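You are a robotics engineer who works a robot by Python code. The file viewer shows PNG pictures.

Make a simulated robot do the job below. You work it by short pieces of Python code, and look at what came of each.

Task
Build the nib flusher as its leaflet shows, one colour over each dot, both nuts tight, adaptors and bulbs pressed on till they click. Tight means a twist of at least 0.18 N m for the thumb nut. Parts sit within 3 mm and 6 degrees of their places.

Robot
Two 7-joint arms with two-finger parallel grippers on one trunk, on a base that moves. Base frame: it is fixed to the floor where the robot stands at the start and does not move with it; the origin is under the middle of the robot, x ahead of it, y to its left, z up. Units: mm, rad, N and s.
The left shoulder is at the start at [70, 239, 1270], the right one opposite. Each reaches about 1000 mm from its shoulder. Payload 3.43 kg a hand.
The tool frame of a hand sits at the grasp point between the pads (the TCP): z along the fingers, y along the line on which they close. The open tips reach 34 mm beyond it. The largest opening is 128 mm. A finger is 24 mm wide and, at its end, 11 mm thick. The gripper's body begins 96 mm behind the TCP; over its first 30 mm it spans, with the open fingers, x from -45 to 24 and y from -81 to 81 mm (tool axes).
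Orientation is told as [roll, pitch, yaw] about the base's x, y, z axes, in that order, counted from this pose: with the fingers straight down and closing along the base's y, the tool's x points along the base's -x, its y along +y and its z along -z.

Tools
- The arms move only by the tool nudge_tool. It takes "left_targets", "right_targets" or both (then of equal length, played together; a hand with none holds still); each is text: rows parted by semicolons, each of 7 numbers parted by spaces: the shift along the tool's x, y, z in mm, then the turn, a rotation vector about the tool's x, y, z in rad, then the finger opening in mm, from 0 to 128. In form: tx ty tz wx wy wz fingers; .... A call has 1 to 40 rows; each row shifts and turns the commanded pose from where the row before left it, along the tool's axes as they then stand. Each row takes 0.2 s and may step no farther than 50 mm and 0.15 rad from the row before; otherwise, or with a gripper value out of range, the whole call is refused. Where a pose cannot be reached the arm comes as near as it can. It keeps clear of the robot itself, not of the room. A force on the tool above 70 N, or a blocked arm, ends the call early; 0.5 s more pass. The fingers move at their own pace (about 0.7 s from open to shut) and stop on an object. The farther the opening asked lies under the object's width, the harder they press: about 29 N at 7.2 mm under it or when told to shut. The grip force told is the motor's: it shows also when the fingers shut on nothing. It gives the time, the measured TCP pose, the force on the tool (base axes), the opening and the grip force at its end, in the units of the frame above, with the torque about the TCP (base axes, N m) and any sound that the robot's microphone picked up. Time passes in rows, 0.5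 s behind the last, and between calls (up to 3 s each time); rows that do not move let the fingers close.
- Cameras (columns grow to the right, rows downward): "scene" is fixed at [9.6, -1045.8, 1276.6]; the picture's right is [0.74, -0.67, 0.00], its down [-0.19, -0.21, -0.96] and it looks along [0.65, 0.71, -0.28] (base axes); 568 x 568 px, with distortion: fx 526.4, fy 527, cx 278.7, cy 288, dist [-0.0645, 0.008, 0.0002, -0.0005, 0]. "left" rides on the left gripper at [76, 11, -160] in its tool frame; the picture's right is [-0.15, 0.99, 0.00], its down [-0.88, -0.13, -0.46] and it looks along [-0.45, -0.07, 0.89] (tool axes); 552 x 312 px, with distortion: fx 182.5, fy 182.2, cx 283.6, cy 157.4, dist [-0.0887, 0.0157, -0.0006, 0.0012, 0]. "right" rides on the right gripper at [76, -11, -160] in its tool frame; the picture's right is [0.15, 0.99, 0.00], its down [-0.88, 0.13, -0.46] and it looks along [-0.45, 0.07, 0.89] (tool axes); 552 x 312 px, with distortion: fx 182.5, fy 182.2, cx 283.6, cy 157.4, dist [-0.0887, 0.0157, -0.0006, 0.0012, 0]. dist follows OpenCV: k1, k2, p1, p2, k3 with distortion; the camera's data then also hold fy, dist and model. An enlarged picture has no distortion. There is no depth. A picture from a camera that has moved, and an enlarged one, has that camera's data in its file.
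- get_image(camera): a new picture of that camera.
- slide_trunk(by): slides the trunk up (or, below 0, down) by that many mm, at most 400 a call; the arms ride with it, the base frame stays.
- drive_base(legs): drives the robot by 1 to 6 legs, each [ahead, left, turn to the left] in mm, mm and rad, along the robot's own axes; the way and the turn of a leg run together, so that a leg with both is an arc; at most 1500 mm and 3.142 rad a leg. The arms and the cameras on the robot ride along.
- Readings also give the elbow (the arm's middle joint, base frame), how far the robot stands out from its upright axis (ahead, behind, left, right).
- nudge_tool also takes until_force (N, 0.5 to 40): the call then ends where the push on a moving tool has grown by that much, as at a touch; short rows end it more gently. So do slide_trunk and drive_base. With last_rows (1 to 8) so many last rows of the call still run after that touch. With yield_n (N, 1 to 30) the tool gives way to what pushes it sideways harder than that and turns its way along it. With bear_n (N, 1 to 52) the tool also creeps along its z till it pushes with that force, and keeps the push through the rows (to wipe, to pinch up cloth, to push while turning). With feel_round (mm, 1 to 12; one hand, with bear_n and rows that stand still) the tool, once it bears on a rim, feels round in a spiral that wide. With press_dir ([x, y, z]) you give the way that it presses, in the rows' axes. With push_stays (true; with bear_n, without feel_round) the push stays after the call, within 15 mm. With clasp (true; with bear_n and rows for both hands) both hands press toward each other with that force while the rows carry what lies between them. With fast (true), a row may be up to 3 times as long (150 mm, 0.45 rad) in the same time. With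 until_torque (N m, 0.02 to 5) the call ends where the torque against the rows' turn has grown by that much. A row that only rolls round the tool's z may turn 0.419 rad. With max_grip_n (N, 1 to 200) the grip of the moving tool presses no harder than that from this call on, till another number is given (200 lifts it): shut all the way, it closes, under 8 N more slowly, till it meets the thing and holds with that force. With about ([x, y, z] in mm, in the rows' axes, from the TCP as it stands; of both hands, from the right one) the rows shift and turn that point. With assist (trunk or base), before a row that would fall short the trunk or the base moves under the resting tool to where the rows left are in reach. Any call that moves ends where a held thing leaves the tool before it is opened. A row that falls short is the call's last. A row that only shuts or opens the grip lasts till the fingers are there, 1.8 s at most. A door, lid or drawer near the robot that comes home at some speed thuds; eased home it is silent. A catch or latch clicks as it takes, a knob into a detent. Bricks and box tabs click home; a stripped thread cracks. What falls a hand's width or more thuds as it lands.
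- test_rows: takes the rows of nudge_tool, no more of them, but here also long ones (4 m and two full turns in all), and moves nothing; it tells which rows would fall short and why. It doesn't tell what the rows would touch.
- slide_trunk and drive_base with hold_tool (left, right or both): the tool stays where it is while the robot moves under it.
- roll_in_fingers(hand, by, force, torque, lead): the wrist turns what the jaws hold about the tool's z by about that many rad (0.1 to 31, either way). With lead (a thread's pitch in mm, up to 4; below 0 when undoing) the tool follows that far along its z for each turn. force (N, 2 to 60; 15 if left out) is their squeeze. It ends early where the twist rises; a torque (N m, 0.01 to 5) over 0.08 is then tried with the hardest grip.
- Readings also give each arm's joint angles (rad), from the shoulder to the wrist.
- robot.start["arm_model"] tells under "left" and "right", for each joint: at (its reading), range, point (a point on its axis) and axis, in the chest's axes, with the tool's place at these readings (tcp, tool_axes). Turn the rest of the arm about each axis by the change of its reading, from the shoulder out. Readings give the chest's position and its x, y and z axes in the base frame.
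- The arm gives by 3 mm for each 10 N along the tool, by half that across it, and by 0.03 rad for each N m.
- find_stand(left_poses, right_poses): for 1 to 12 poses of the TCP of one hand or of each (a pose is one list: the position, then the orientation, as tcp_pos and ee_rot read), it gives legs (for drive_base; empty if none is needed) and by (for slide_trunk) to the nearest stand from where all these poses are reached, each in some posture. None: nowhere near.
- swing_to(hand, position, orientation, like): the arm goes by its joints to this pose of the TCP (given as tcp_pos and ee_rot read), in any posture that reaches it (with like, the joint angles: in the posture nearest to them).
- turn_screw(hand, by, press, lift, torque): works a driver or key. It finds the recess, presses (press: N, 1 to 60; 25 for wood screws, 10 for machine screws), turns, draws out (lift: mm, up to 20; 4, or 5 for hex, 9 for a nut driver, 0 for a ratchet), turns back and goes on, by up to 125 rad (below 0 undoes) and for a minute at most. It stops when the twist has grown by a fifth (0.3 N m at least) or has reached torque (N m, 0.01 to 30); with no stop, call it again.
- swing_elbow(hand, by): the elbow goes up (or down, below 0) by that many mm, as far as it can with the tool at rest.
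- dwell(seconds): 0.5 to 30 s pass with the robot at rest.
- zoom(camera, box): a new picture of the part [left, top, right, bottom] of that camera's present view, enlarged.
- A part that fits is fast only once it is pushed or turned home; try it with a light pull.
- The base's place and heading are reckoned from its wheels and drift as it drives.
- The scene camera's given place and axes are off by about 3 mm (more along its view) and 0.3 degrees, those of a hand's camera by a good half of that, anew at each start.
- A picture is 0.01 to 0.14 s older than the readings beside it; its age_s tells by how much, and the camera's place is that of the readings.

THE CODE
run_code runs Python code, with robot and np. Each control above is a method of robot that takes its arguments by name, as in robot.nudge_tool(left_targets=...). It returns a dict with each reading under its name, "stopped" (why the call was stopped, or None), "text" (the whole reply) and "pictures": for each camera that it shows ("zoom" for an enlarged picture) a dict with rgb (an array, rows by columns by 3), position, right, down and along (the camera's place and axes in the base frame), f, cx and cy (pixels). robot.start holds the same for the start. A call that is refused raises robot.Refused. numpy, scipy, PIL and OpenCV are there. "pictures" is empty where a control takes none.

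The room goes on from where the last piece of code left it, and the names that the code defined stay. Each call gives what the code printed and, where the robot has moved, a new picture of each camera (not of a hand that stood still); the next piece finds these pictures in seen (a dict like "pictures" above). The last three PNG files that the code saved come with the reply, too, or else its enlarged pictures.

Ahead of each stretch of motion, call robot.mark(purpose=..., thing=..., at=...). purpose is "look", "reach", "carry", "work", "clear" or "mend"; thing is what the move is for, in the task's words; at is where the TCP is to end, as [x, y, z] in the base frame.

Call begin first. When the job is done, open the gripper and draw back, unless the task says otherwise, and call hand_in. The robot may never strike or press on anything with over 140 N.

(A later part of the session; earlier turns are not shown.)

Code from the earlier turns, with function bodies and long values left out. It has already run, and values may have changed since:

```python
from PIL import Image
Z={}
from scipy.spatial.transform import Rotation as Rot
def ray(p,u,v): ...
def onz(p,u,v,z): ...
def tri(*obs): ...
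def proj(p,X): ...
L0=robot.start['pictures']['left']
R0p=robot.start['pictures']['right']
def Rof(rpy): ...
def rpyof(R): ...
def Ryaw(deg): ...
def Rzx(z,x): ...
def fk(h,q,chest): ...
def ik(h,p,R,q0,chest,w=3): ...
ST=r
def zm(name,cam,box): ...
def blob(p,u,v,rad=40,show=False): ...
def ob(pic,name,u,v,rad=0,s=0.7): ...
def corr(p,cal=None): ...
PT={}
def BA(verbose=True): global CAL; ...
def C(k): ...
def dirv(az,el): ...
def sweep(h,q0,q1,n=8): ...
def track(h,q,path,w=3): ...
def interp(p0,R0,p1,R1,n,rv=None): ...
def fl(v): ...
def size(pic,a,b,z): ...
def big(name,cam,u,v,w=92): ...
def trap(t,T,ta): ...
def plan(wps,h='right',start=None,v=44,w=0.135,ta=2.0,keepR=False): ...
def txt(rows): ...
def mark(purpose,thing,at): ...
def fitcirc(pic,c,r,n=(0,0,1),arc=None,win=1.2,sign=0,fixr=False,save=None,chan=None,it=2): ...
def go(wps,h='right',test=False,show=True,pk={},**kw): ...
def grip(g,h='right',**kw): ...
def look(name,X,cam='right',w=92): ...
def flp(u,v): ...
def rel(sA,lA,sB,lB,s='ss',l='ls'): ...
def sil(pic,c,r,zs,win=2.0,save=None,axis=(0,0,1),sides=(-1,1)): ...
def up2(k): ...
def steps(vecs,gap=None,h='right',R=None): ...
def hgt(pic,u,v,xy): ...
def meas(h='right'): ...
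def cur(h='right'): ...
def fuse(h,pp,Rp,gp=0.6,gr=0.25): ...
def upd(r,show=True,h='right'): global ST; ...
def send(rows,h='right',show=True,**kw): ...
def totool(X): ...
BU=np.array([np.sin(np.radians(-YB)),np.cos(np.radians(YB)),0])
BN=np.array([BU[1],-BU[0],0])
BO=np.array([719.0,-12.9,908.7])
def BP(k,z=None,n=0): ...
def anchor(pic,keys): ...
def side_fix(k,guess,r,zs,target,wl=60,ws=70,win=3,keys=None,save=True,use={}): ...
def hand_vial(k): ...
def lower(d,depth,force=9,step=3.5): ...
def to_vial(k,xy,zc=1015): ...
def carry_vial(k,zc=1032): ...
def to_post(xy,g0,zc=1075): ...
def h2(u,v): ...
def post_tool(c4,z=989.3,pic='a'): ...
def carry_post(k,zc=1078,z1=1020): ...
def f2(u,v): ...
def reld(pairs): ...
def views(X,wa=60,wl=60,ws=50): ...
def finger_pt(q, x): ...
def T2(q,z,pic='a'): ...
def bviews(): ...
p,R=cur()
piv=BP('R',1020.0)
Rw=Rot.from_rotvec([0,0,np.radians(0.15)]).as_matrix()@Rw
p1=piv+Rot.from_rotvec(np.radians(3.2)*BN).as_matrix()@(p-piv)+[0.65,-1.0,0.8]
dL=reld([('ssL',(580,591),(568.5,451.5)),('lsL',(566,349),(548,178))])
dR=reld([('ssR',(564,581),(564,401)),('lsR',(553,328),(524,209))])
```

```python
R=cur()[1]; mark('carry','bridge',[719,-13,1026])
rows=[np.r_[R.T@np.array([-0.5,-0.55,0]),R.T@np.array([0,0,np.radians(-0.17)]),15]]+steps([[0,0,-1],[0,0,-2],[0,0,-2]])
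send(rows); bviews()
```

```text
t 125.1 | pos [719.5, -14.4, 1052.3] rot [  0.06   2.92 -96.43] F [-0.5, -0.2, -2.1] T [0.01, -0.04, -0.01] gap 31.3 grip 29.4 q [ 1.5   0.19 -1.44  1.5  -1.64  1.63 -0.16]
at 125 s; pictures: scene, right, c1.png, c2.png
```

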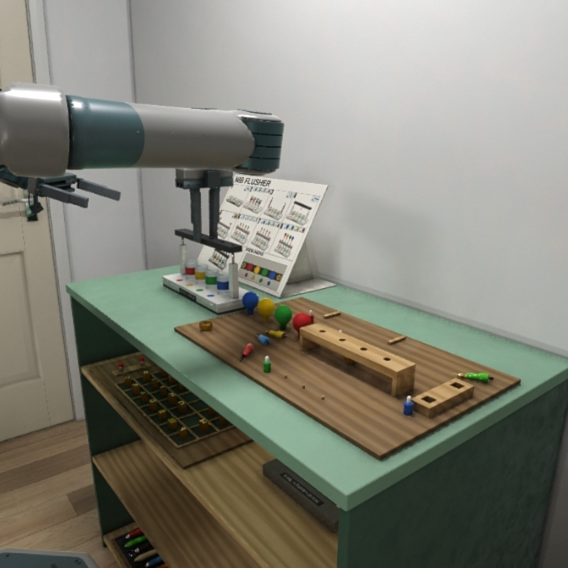

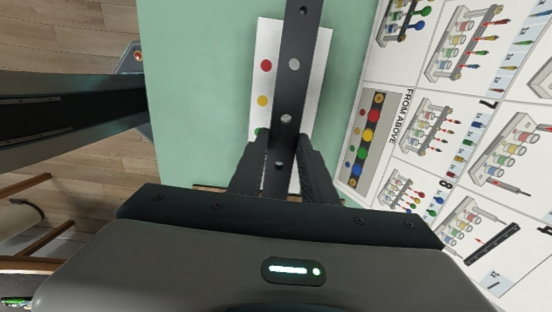

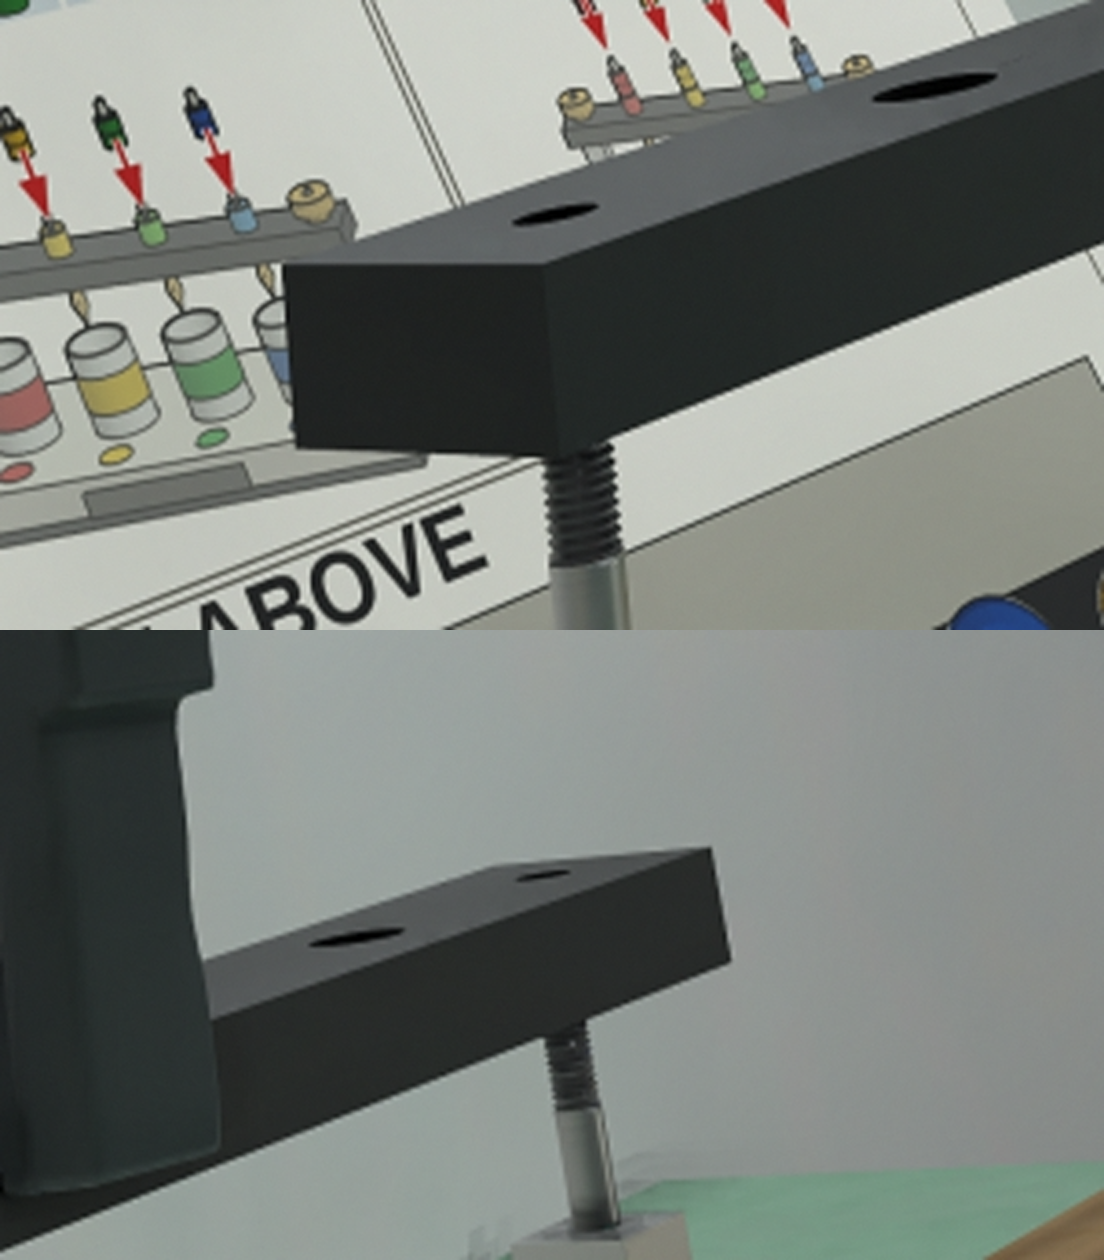

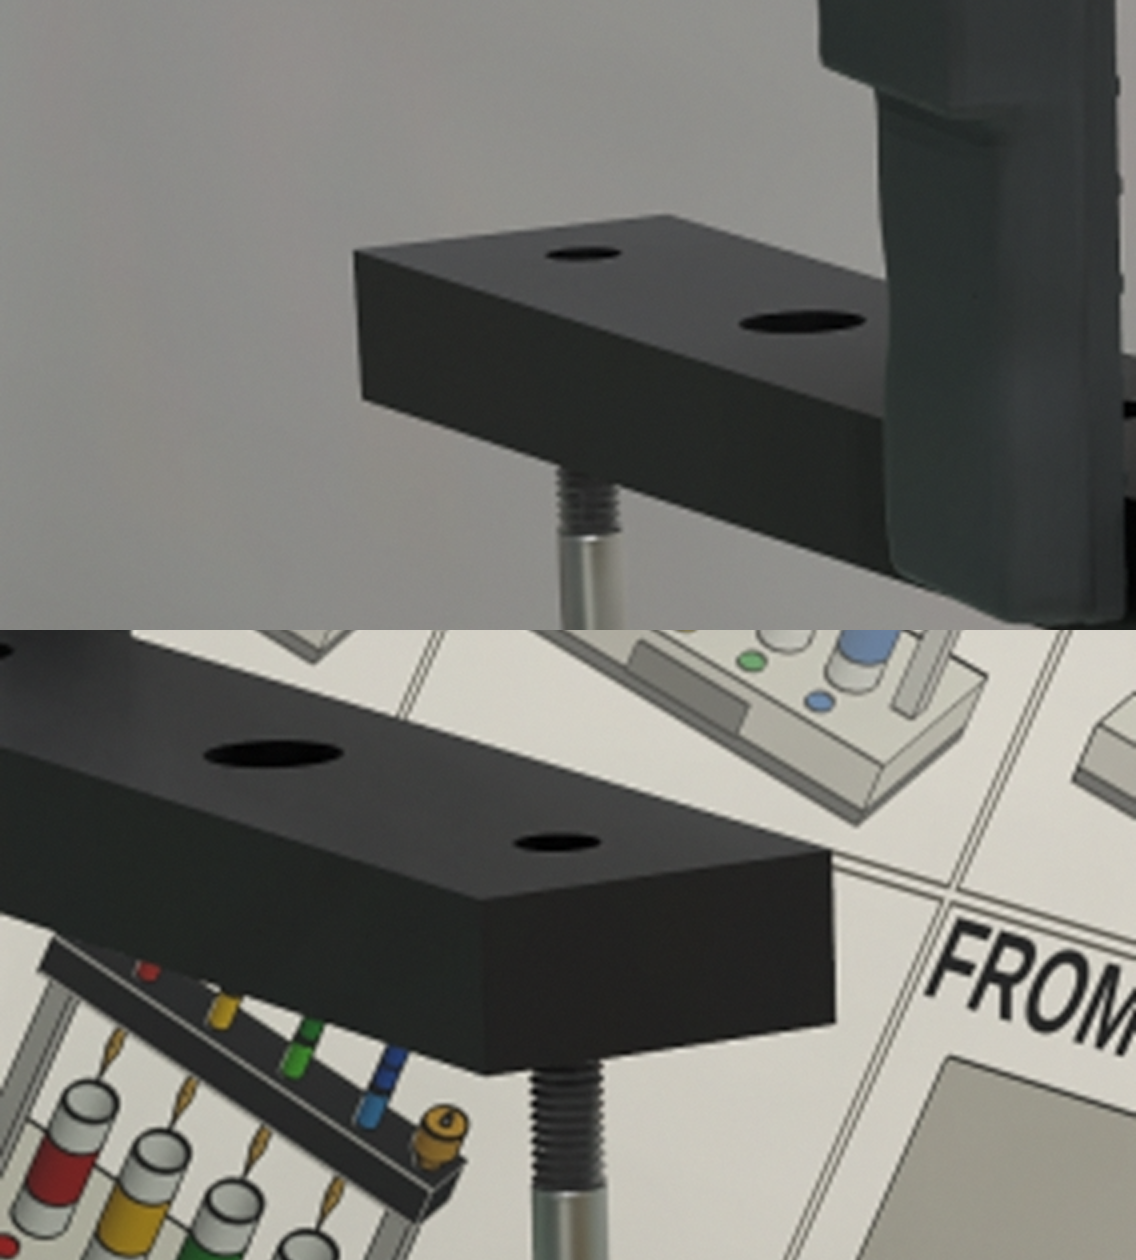

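```python
send(steps([[0,0,-4.5]]*7),until_force=9)
look('lsL',BP('L',1000),'left',60); look('lsR',BP('R',1000),'left',45); look('ss',BO+[0,0,70],'scene',95)
Image.fromarray(np.vstack([up2('lsL')[::-1,::-1],up2('lsR')[::-1,::-1]])).save('c1.png'); Image.fromarray(Z['ss']['rgb']).save('c2.png')
look('nut1s',PT['nut1']-[0,0,7],'scene',30); Image.fromarray(Z['nut1s']['rgb']).save('c3.png')
```

```text
t 127.4 | pos [720.1, -12.7, 1025.7] rot [  0.     2.35 -96.37] F [0.2, 1.4, 1.8] T [-0.27, 0.06, 0.05] gap 31.3 grip 29.2 q [ 1.47  0.19 -1.47  1.5  -1.67  1.6  -0.16]
    ["stopped in row 7 (right hand): the force on the tool changed by as much as was asked; the commanded pose now lies on the row's line, as far along as the tool got"]
at 127 s; pictures: scene, right, c1.png, c2.png, c3.png
```

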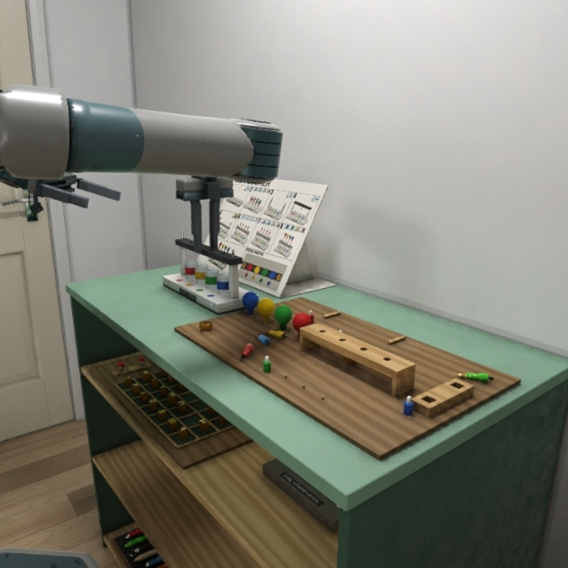

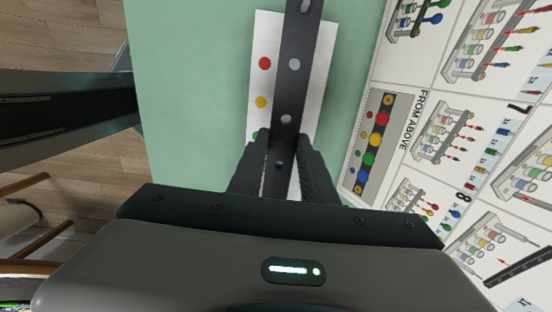

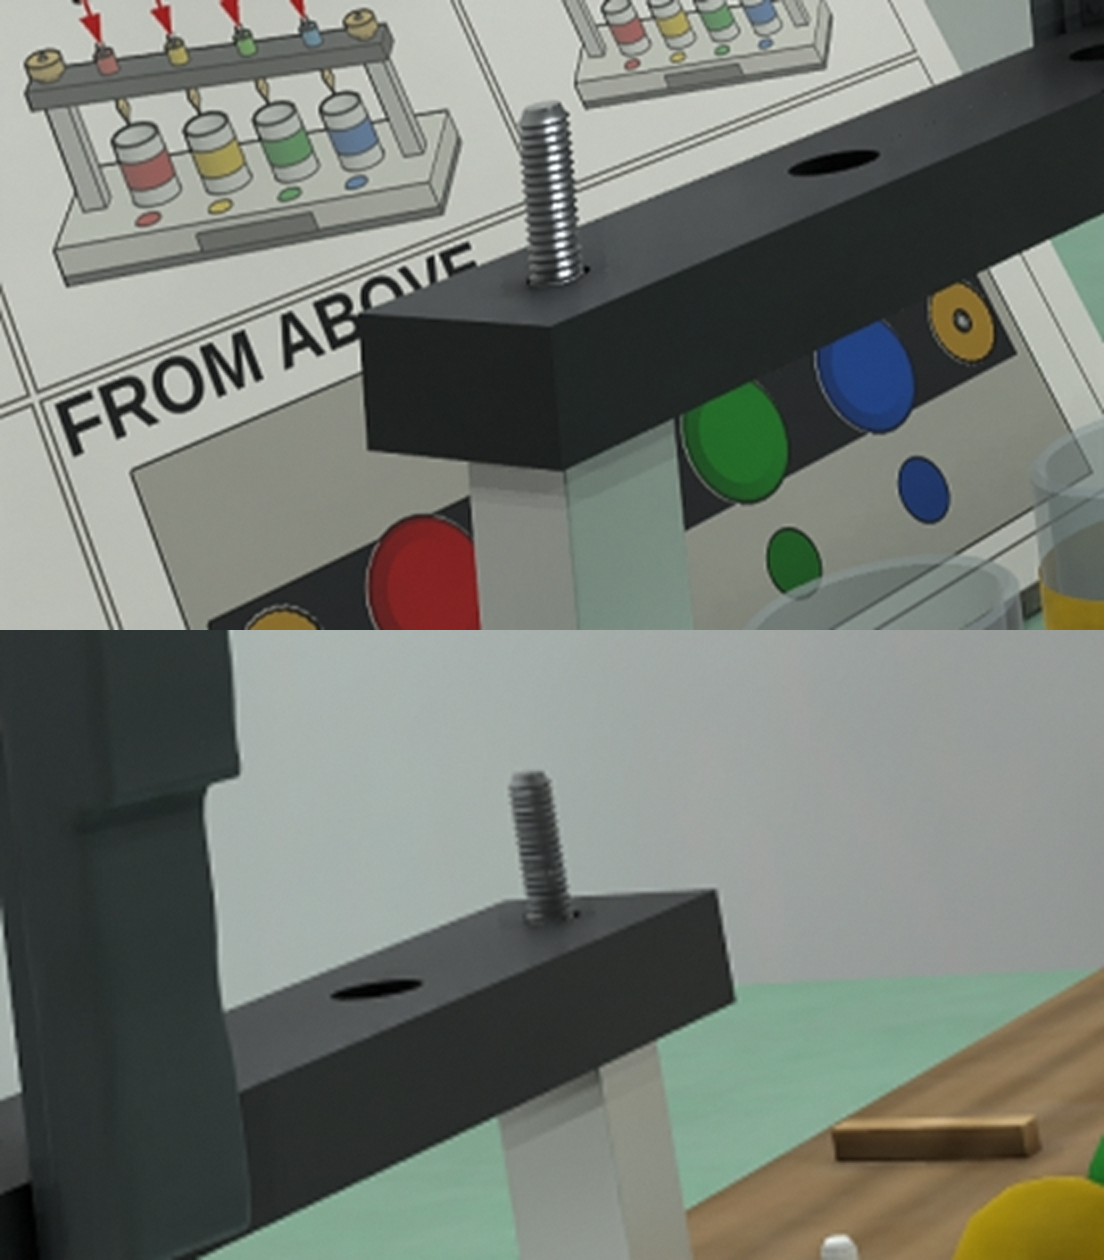

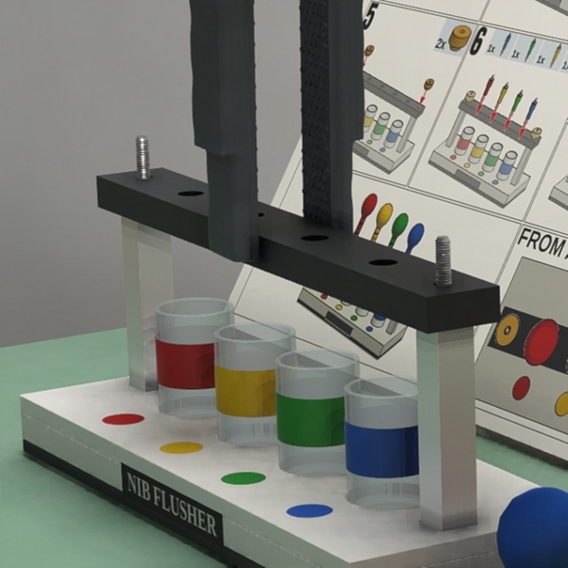

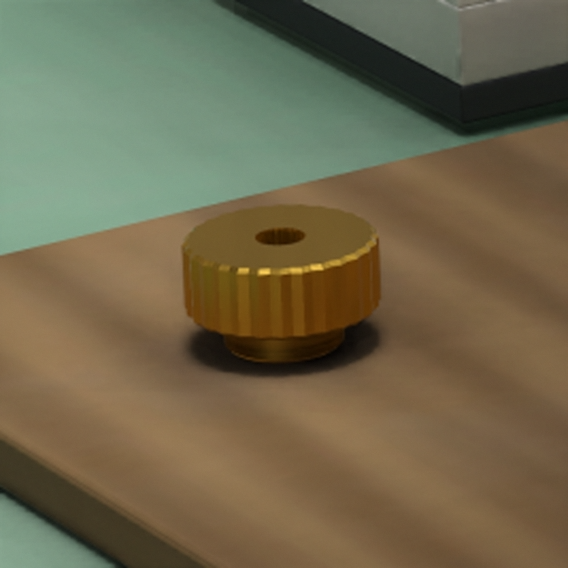

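```python
print(fitcirc('nut1s',PT['nut1'],10.5,win=2,it=3), sil('nut1s',PT['nut1'],11,[-3,-5,-7])[1], sil('nut1s',PT['nut1'],7,[-12.5,-13])[1])
nn=PT['nut1'][:2]-np.array([0.56,0.83])*11; nc=PT['nut1'][:2]-np.array([0.56,0.83])*7
print('head top/bot',hgt('nut1s',282,273,nn),hgt('nut1s',282,337,nn),'collar bottom',hgt('nut1s',284,362,nc))
p,R=cur()
mark('clear','bridge',[p[0],p[1],1065]); grip(42,show=False)
N1=np.array([570.0,-220.8]); RN=Ryaw(-15)
mark('reach','thumb nut',[*N1,930.5])
go([dict(p=[p[0],p[1],1066],v=25),dict(p=[*N1,1030],R=RN,gap=36,ov=0.8),dict(p=[*N1,945],v=28,ov=2.5)])
look('a',[*N1,903],w=60); o=up2('a'); c=fitcirc('a',[*N1,904.6],3,win=2.5,it=3,save=o); print(c,totool(c[0])); Image.fromarray(o).save('c1.png')
```

```text
(array([ 569.27, -220.5 ,  904.83]), np.float64(24.37), 0.11, 70) [[-3.   -0.08 25.85]
 [-5.   -0.05 25.9 ]
 [-7.   -0.05 25.9 ]] [[-12.5   -0.33  11.35]
 [-13.    -0.12  17.15]]
head top/bot [ 563.12 -229.89  903.8 ] [ 562.8  -229.68  894.82] collar bottom [ 565.13 -226.42  889.73]
t 132.2 | pos [568.0, -219.5, 944.1] rot [  0.4    0.06 -15.07] F [0.1, 0.4, -0.2] T [-0.04, -0.01, -0.01] gap 36.1 grip 0.1 q [ 1.31  0.74 -1.53  2.2  -1.81  1.57 -1.42]
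    err [-1.4   0.91 -0.63] [ 0.1  -0.01 -0.02]
(array([ 567.87, -220.05,  904.6 ]), np.float64(6.61), 0.01, 72) [-0.06 -0.84 39.5 ]
at 132 s; pictures: scene, right, c1.png
```

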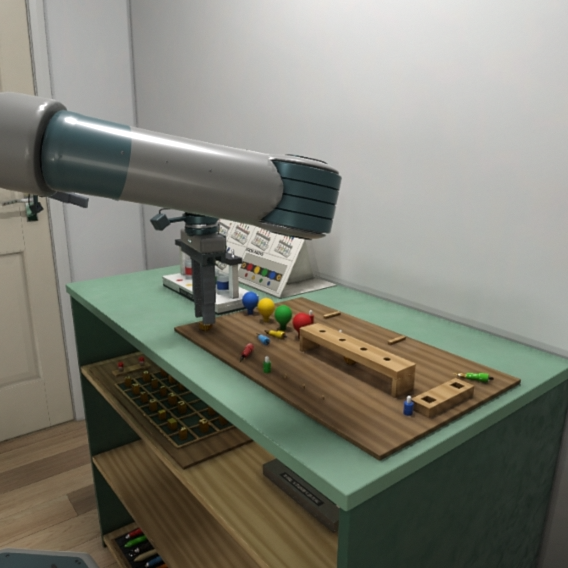

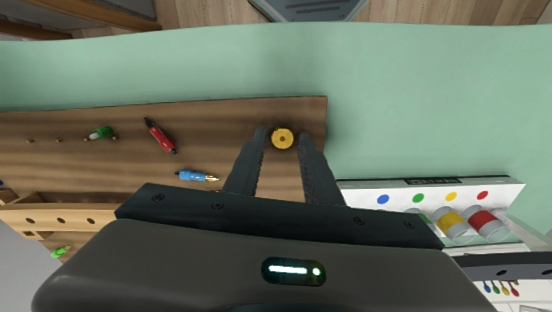

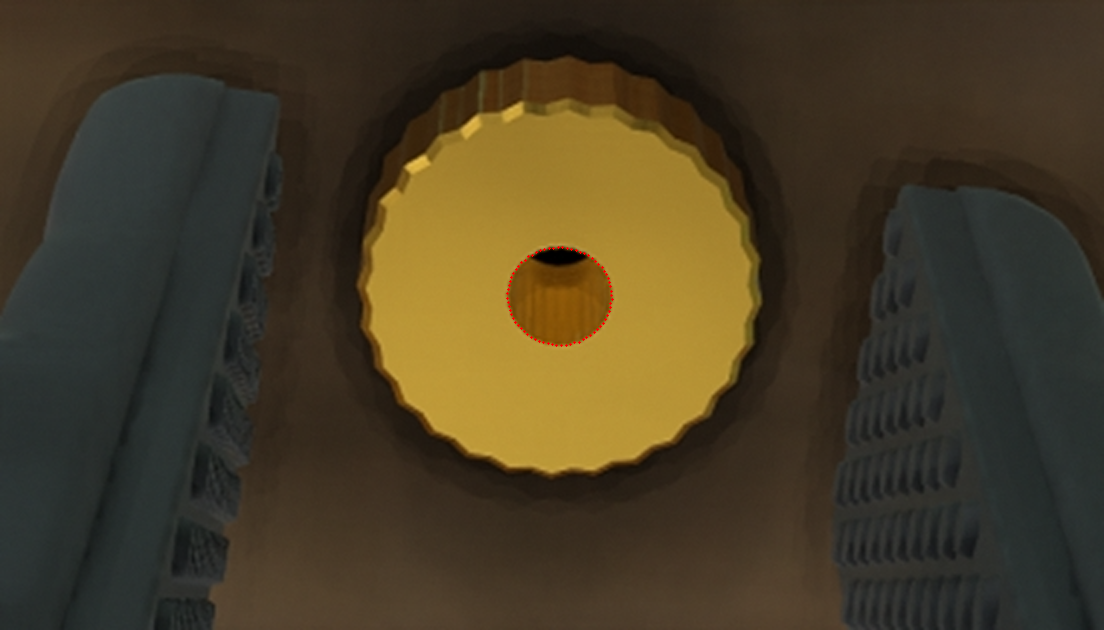

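```python
send([[-0.1,-0.5,7,0,0,0,36],[-0.1,-0.3,7.3,0,0,0,34]]); grip(12)
def nut_in_hand():
    p,R=meas(); look('a',p+R@[0,0,26],w=60); o=up2('a'); c=fitcirc('a',p+R@[0,0,25.5],3.3,win=2.5,it=3,save=o); print(c,totool(c[0])); Image.fromarray(o).save('c1.png'); return totool(c[0])
nut_in_hand(); look('ss',[*N1,900],'scene',36); Image.fromarray(Z['ss']['rgb']).save('c2.png')
```

```text
t 133.3 | pos [568.5, -220.7, 929.6] rot [  0.29   0.06 -15.07] F [0.1, -0.6, -0.1] T [0.02, 0.0, 0.01] gap 34.3 grip 0.1 q [ 1.29  0.74 -1.55  2.18 -1.84  1.55 -1.43]
t 134.0 | pos [569.5, -220.4, 931.6] rot [  0.11   0.06 -15.07] F [-0.6, 0.7, 0.2] T [0.05, 0.02, -0.02] gap 23.5 grip 28.8 q [ 1.29  0.73 -1.55  2.18 -1.84  1.55 -1.43]
(array([ 567.26, -220.45,  906.1 ]), np.float64(6.58), 0.01, 72) [ 2.12 -0.68 25.5 ]
at 134 s; pictures: scene, right, c1.png, c2.png
```

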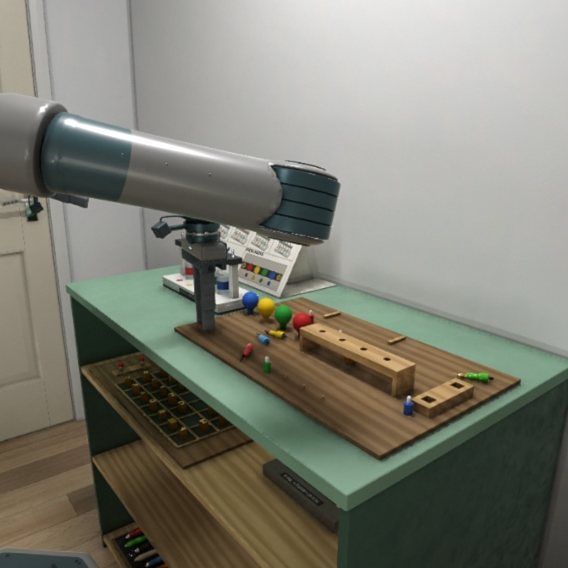

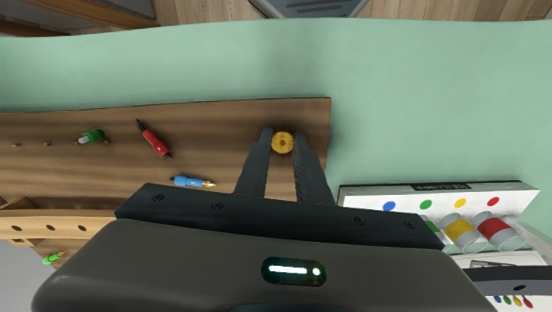

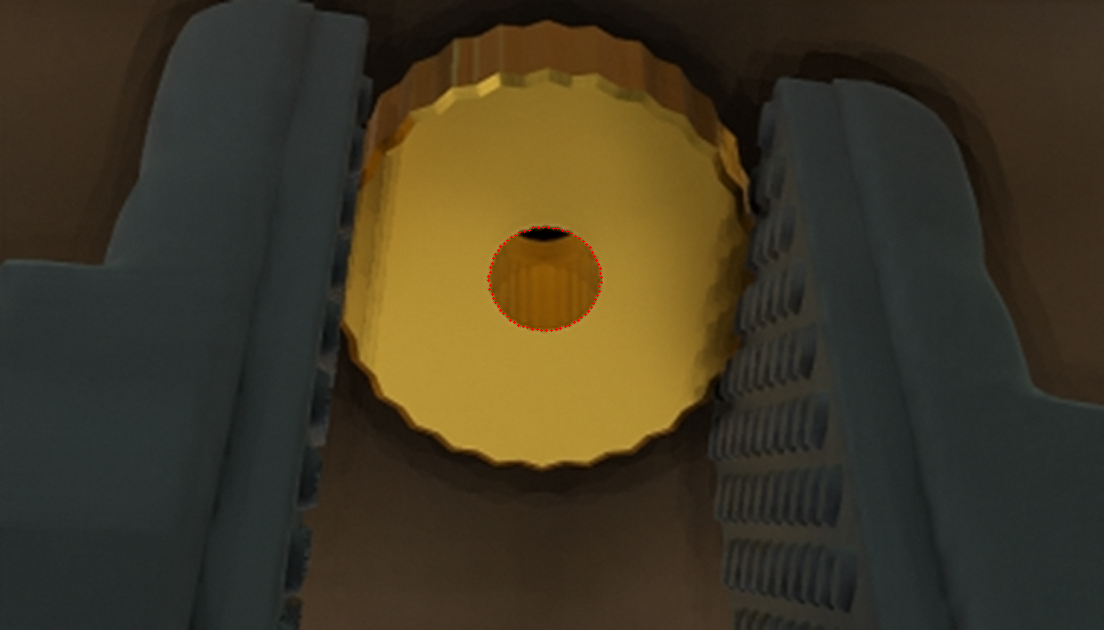

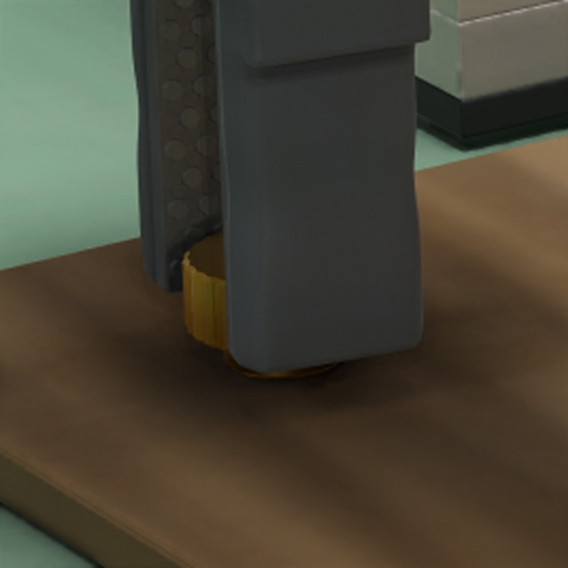

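```python
NH=np.array([1.8,-0.4,26.0]); RS=Ryaw(45)
S=BP('L',1020)+[0.5,0,0]; Tm=S+[0,0,6]-RS@(NH+[0,0,14.7])
p,R=cur(); mark('carry','thumb nut',Tm-[0,0,6])
go([dict(p=[p[0],p[1],1085],v=35),dict(p=[Tm[0],Tm[1],1085],R=RS,v=42,ov=3.5),dict(p=Tm,v=14,ov=0.8)])
def nviews(k,z=1026):
    X=BP(k,z); look('ls',X,'left',45 if k=='L' else 35); look('ss',X,'scene',36)
    Image.fromarray(np.vstack([up2('ls')[::-1,::-1],up2('ss')[250:880,:1104]])).save('c2.png')
nut_in_hand(); nviews('L')
```

```text
t 137.6 | pos [732.7, 112.4, 1067.4] rot [ 0.11 -0.11 44.92] F [-0.3, 0.0, -0.6] T [0.04, 0.01, 0.0] gap 23.5 grip 29.0 q [ 1.57 -0.15 -1.47  1.09 -1.62  1.66 -2.7 ]
    err [-0.83 -0.38  0.49] [ 0.04 -0.   -0.02]
(array([ 733.18,  114.01, 1041.9 ]), np.float64(6.65), 0.0, 72) [-1.43  0.75 25.5 ]
at 138 s; pictures: scene, right, c1.png, c2.png
```

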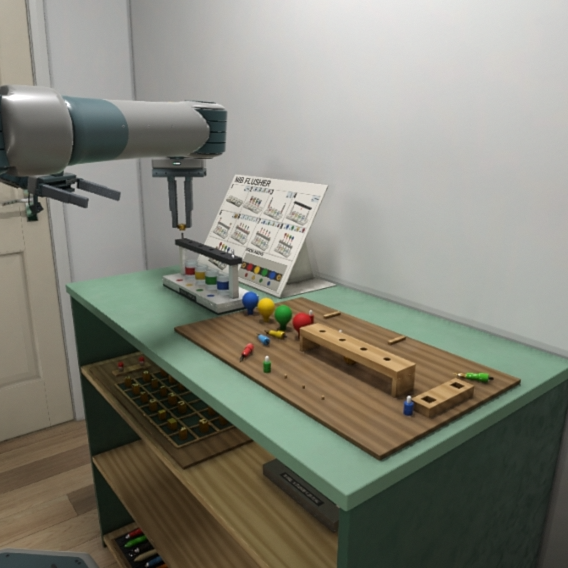

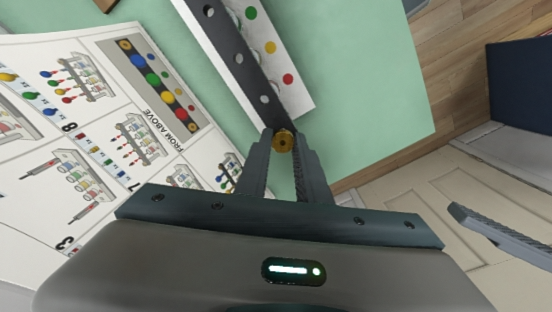

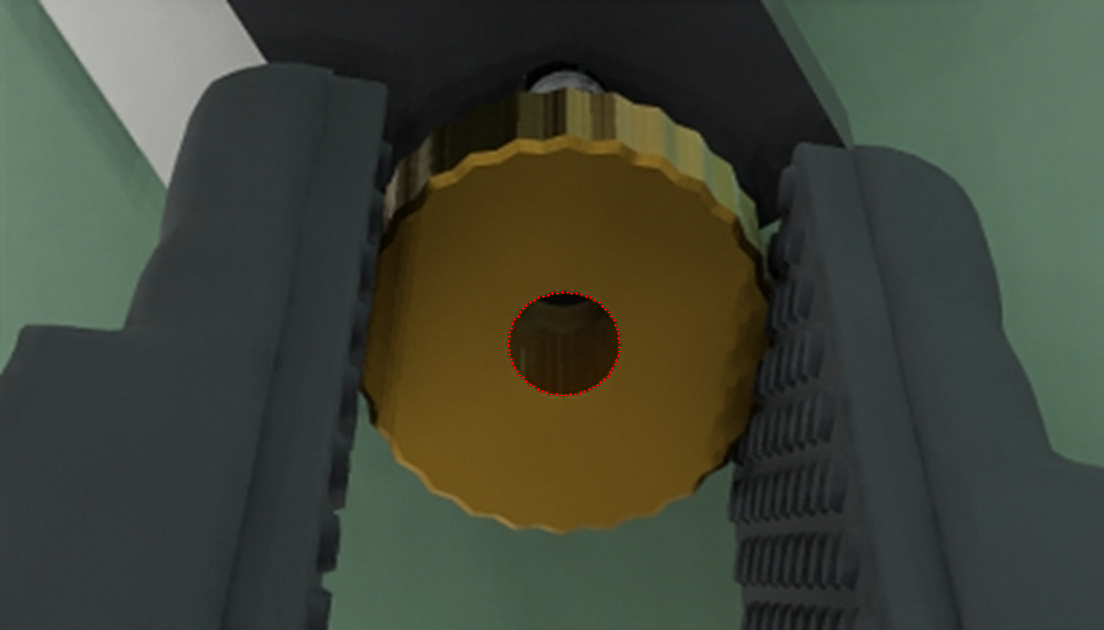

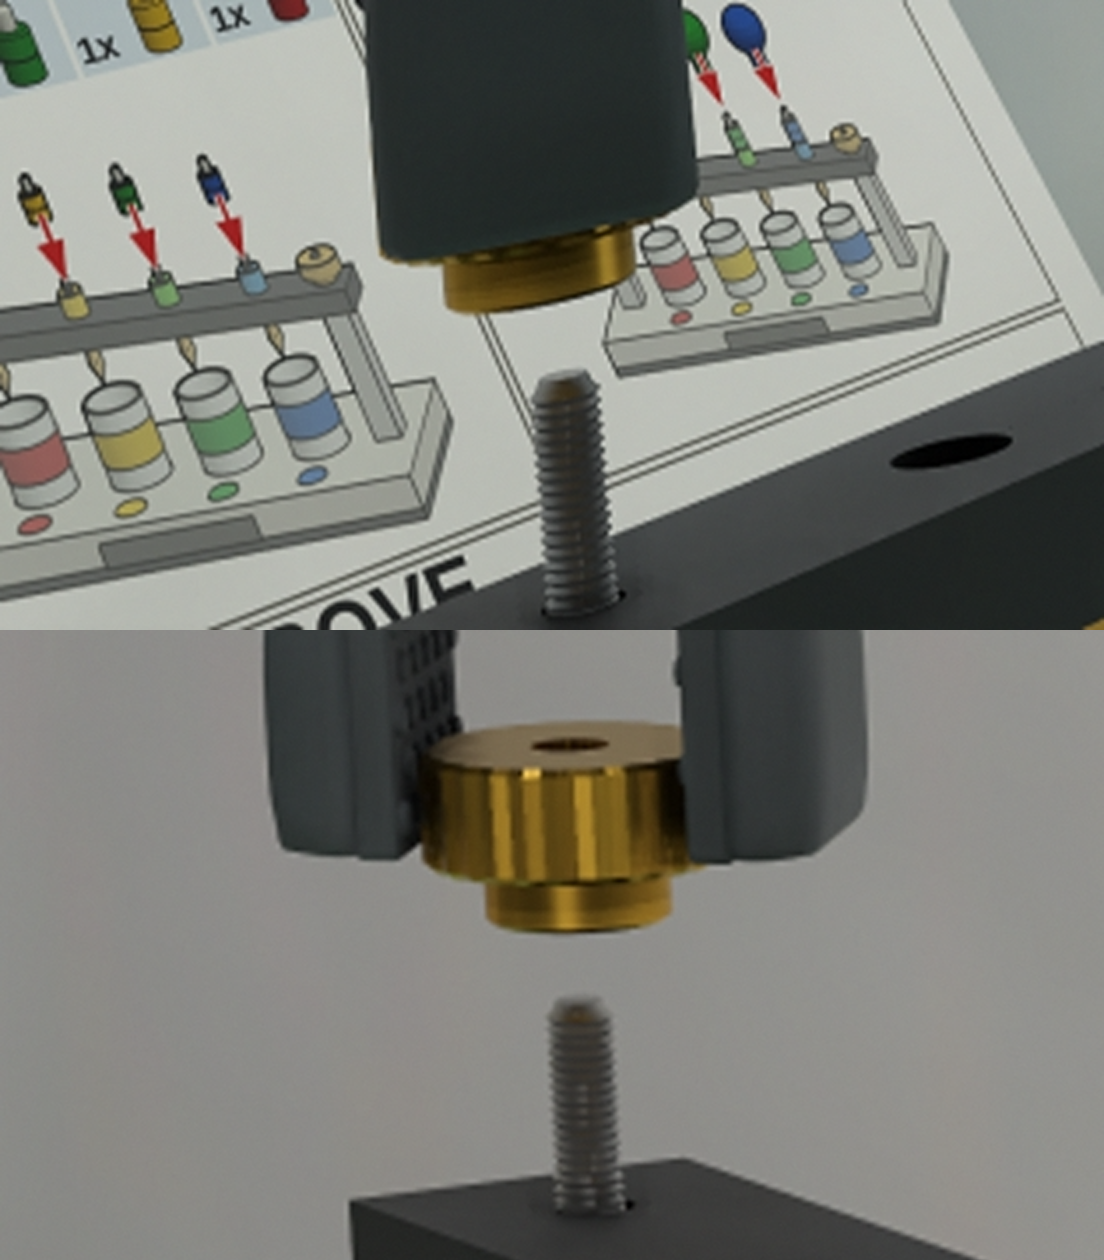

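```python
def camR(p):
    Rc=np.column_stack([p['right'],p['down'],p['along']]).astype(float); U,_,Vt=np.linalg.svd(Rc); return U@Vt
R_s=Rof(robot.start['right_ee_rot']); RM=R_s.T@camR(R0p); TM=R_s.T@(np.array(R0p['position'])-robot.start['right_tcp_pos']); print(RM.T,TM)
def toolpose(pic):
    p=Z[pic]; R=camR(p)@RM.T; return np.array(p['position'])-R@TM,R
def totool(X,pic='a'): p,R=toolpose(pic); return R.T@(np.array(X)-p)
print(toolpose('a')[0],meas()[0]); print(totool([733.18,114.01,1041.9]))
d=reld([('ss',(578,622),(579,535)),('ls',(563,375),(541,287))])
```

```text
[[ 0.15  0.99  0.  ]
 [-0.88  0.13 -0.46]
 [-0.45  0.07  0.89]] [  74.19   -9.51 -159.4 ]
[ 733.2   111.45 1068.34] [ 732.7  112.4 1067.4]
[-1.79  1.72 26.45]
target [ 732.91  110.88 1020.5 ] [0.4, 0.4] held [ 733.91  111.57 1027.77] [0.0, 0.0] move [-1.   -0.68 -7.27]
at 138 s; pictures: none, as the robot has not moved
```

```python
p,R=meas()
for nm,pp in list(ST['pictures'].items())+[('zoom a',Z['a']),('seen',seen.get('right'))]:
    if pp is None or nm in('scene','left'): continue
    print(nm,pp['position'],R.T@(np.array(pp['position'])-p),np.degrees(Rot.from_matrix((R.T@camR(pp))@RM.T).as_rotvec()))
g=robot.get_image(camera='right'); print(g.keys(), g['pictures']['right']['position'], g['text'])
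print(R0p['position'],robot.start['right_tcp_pos'],robot.start['right_ee_rot'])
Rl=Rof(robot.start['left_ee_rot']); print(Rl.T@(np.array(L0['position'])-robot.start['left_tcp_pos']))
```

```text
zoom a [ 687.8   51.9 1227.7] [  74.19  -10.81 -160.47] [-0.13  0.12  0.07]
seen [ 687.8   51.9 1227.7] [  74.19  -10.81 -160.47] [-0.13  0.12  0.07]
dict_keys(['stopped', 'text', 'taken', 'pictures']) [ 687.8   51.9 1227.7] taken
[ 307.7 -477.3 1360.6] [381.4, -467.4, 1201.0] [0.002, 0.003, 0.001]
[  75.62    9.65 -160.98]
at 138 s; pictures: none, as the robot has not moved
```

```python
TM=np.array([76,-11.2,-160.])
send(steps([[-0.8,-0.55,-2],[-0.2,-0.13,-2]]+[[0,0,-1.6]]*6),until_force=3)
nviews('L')
```

```text
t 139.5 | pos [733.7, 111.2, 1052.3] rot [ 0.17 -0.11 44.75] F [0.1, -0.2, -0.6] T [0.02, 0.01, 0.02] gap 23.5 grip 28.9 q [ 1.55 -0.14 -1.48  1.09 -1.63  1.64 -2.69]
at 140 s; pictures: scene, right, c2.png
```

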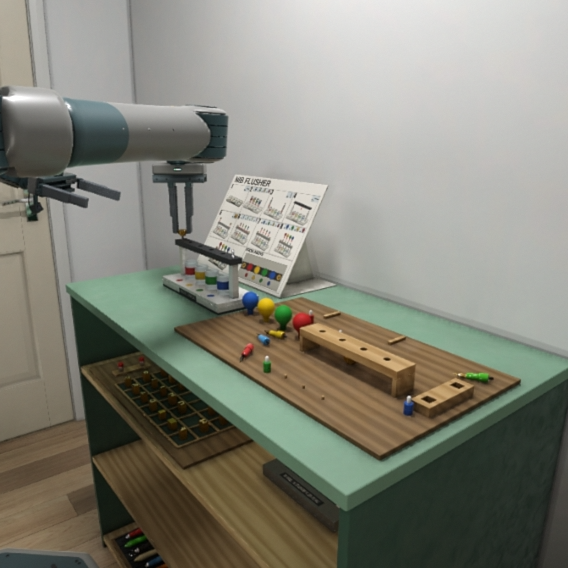

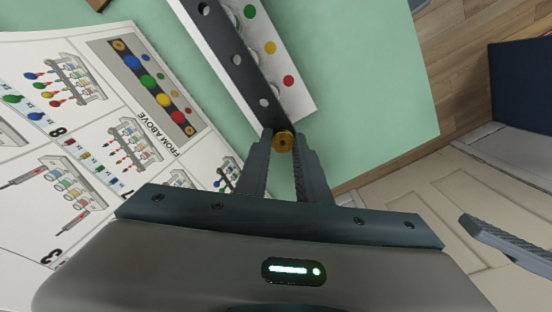

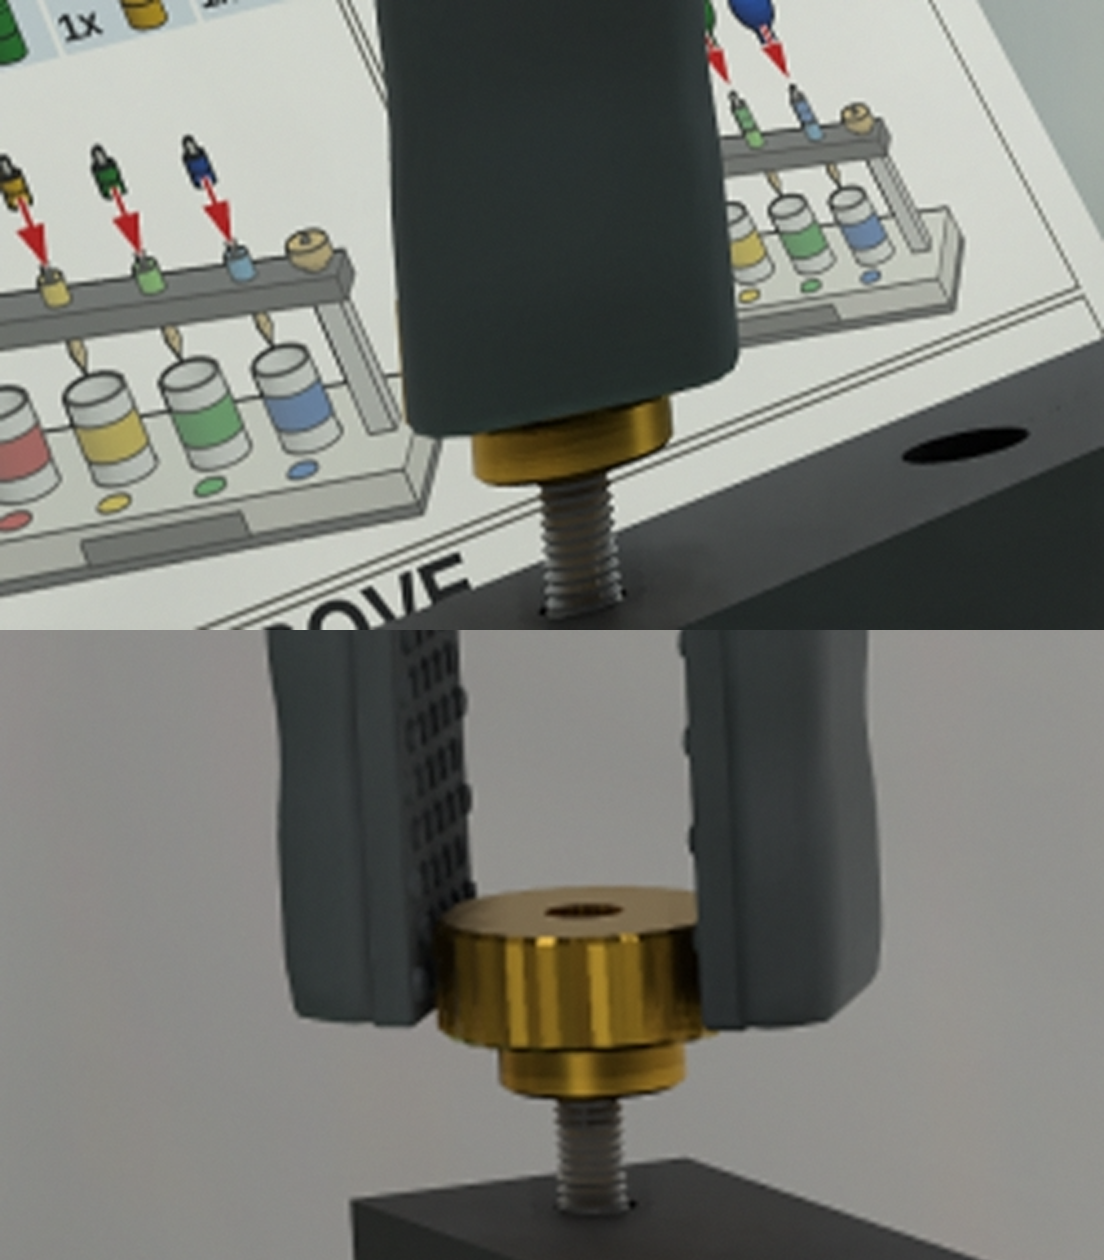

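```python
send(steps([[0,0,-1.6]]*9),until_force=3)
nviews('L',1016)
```

```text
t 141.3 | pos [732.1, 112.1, 1045.4] rot [ 0.17 -0.11 44.75] F [-0.1, -0.6, 0.7] T [0.0, 0.03, 0.04] gap 23.5 grip 29.0 q [ 1.54 -0.14 -1.48  1.1  -1.64  1.63 -2.69]
    ["stopped in row 6 (right hand): the force on the tool changed by as much as was asked; the commanded pose now lies on the row's line, as far along as the tool got"]
at 141 s; pictures: scene, right, c2.png
```

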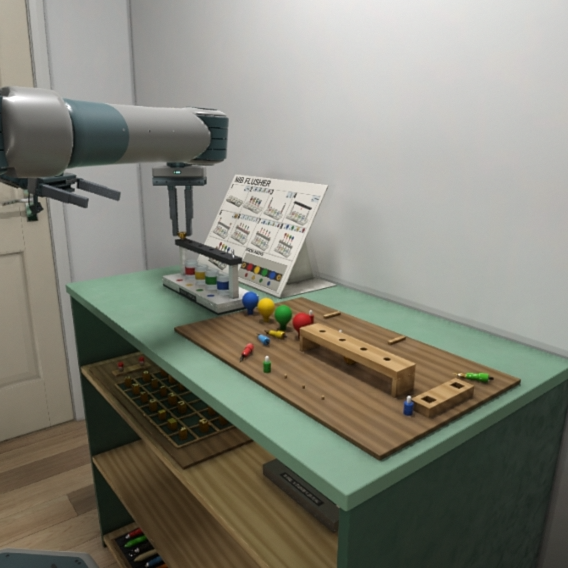

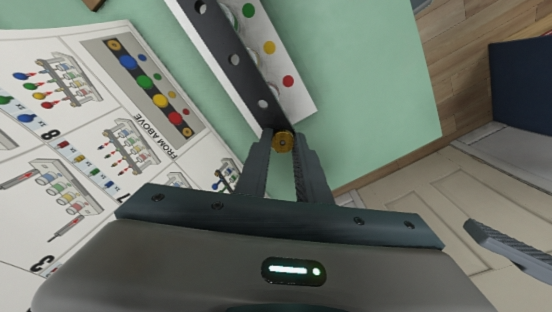

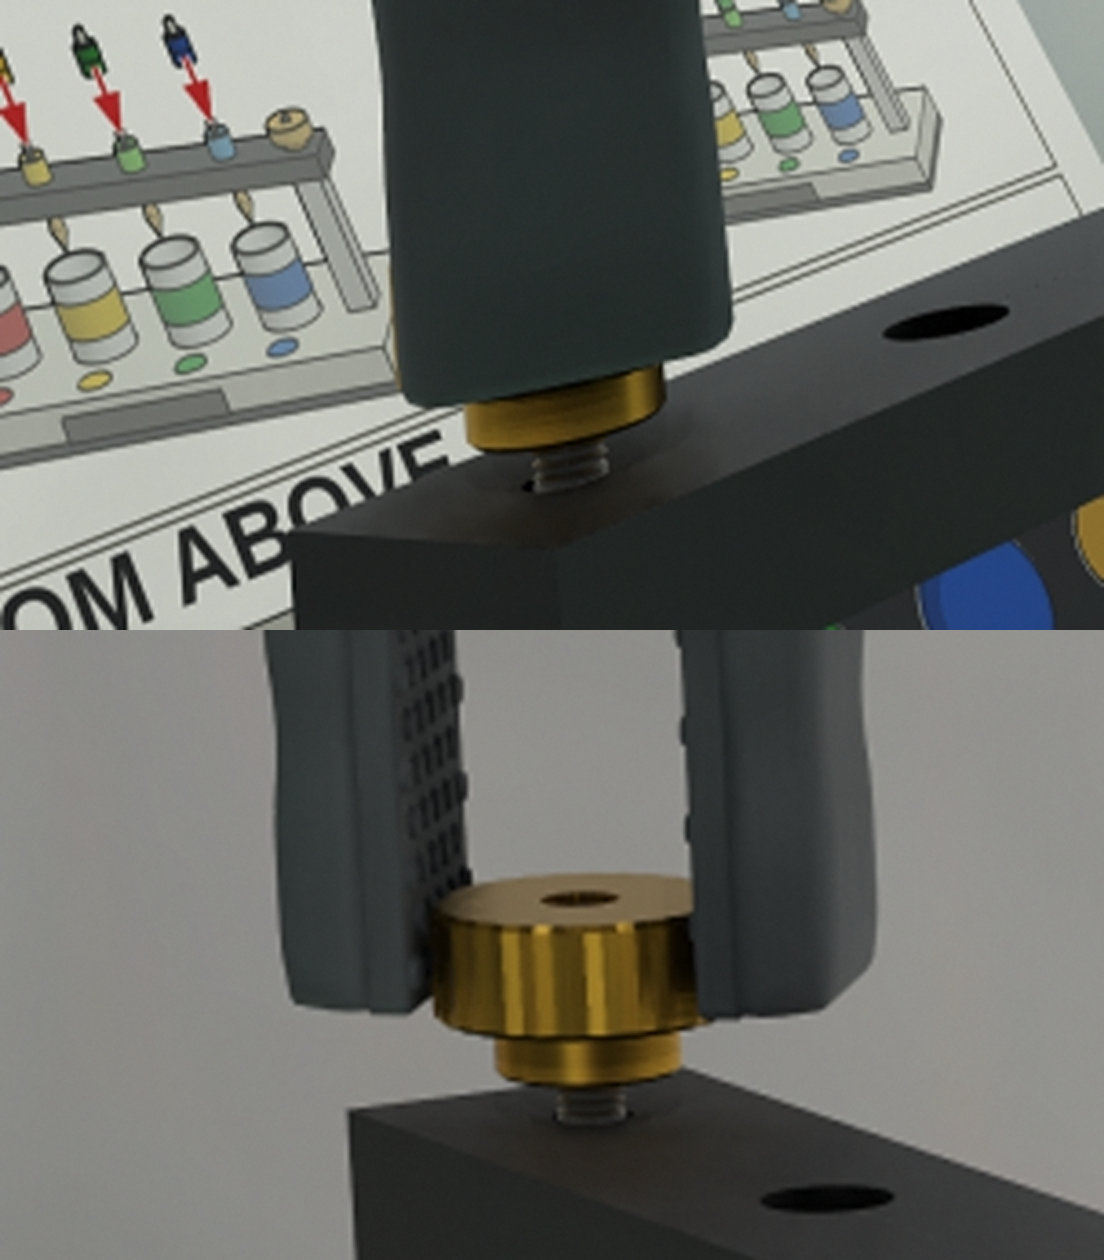

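```python
mark('work','thumb nut',meas()[0]-[0,0,4])
send([[0,0,0,0,0,0.2,12]]+[[0,0,0,0,0,0.4,12]]*11+[[0,0,0,0,0,0.11,12]],bear_n=3.5)
nviews('L',1016)
```

```text
t 145.4 | pos [733.2, 111.6, 1044.7] rot [ -0.23  -0.34 135.22] F [-0.2, 0.8, 3.7] T [0.07, 0.03, -0.01] gap 23.4 grip 29.4 q [ 1.49 -0.14 -1.41  1.1  -1.72  1.68  2.01]
at 145 s; pictures: scene, right, c2.png
```

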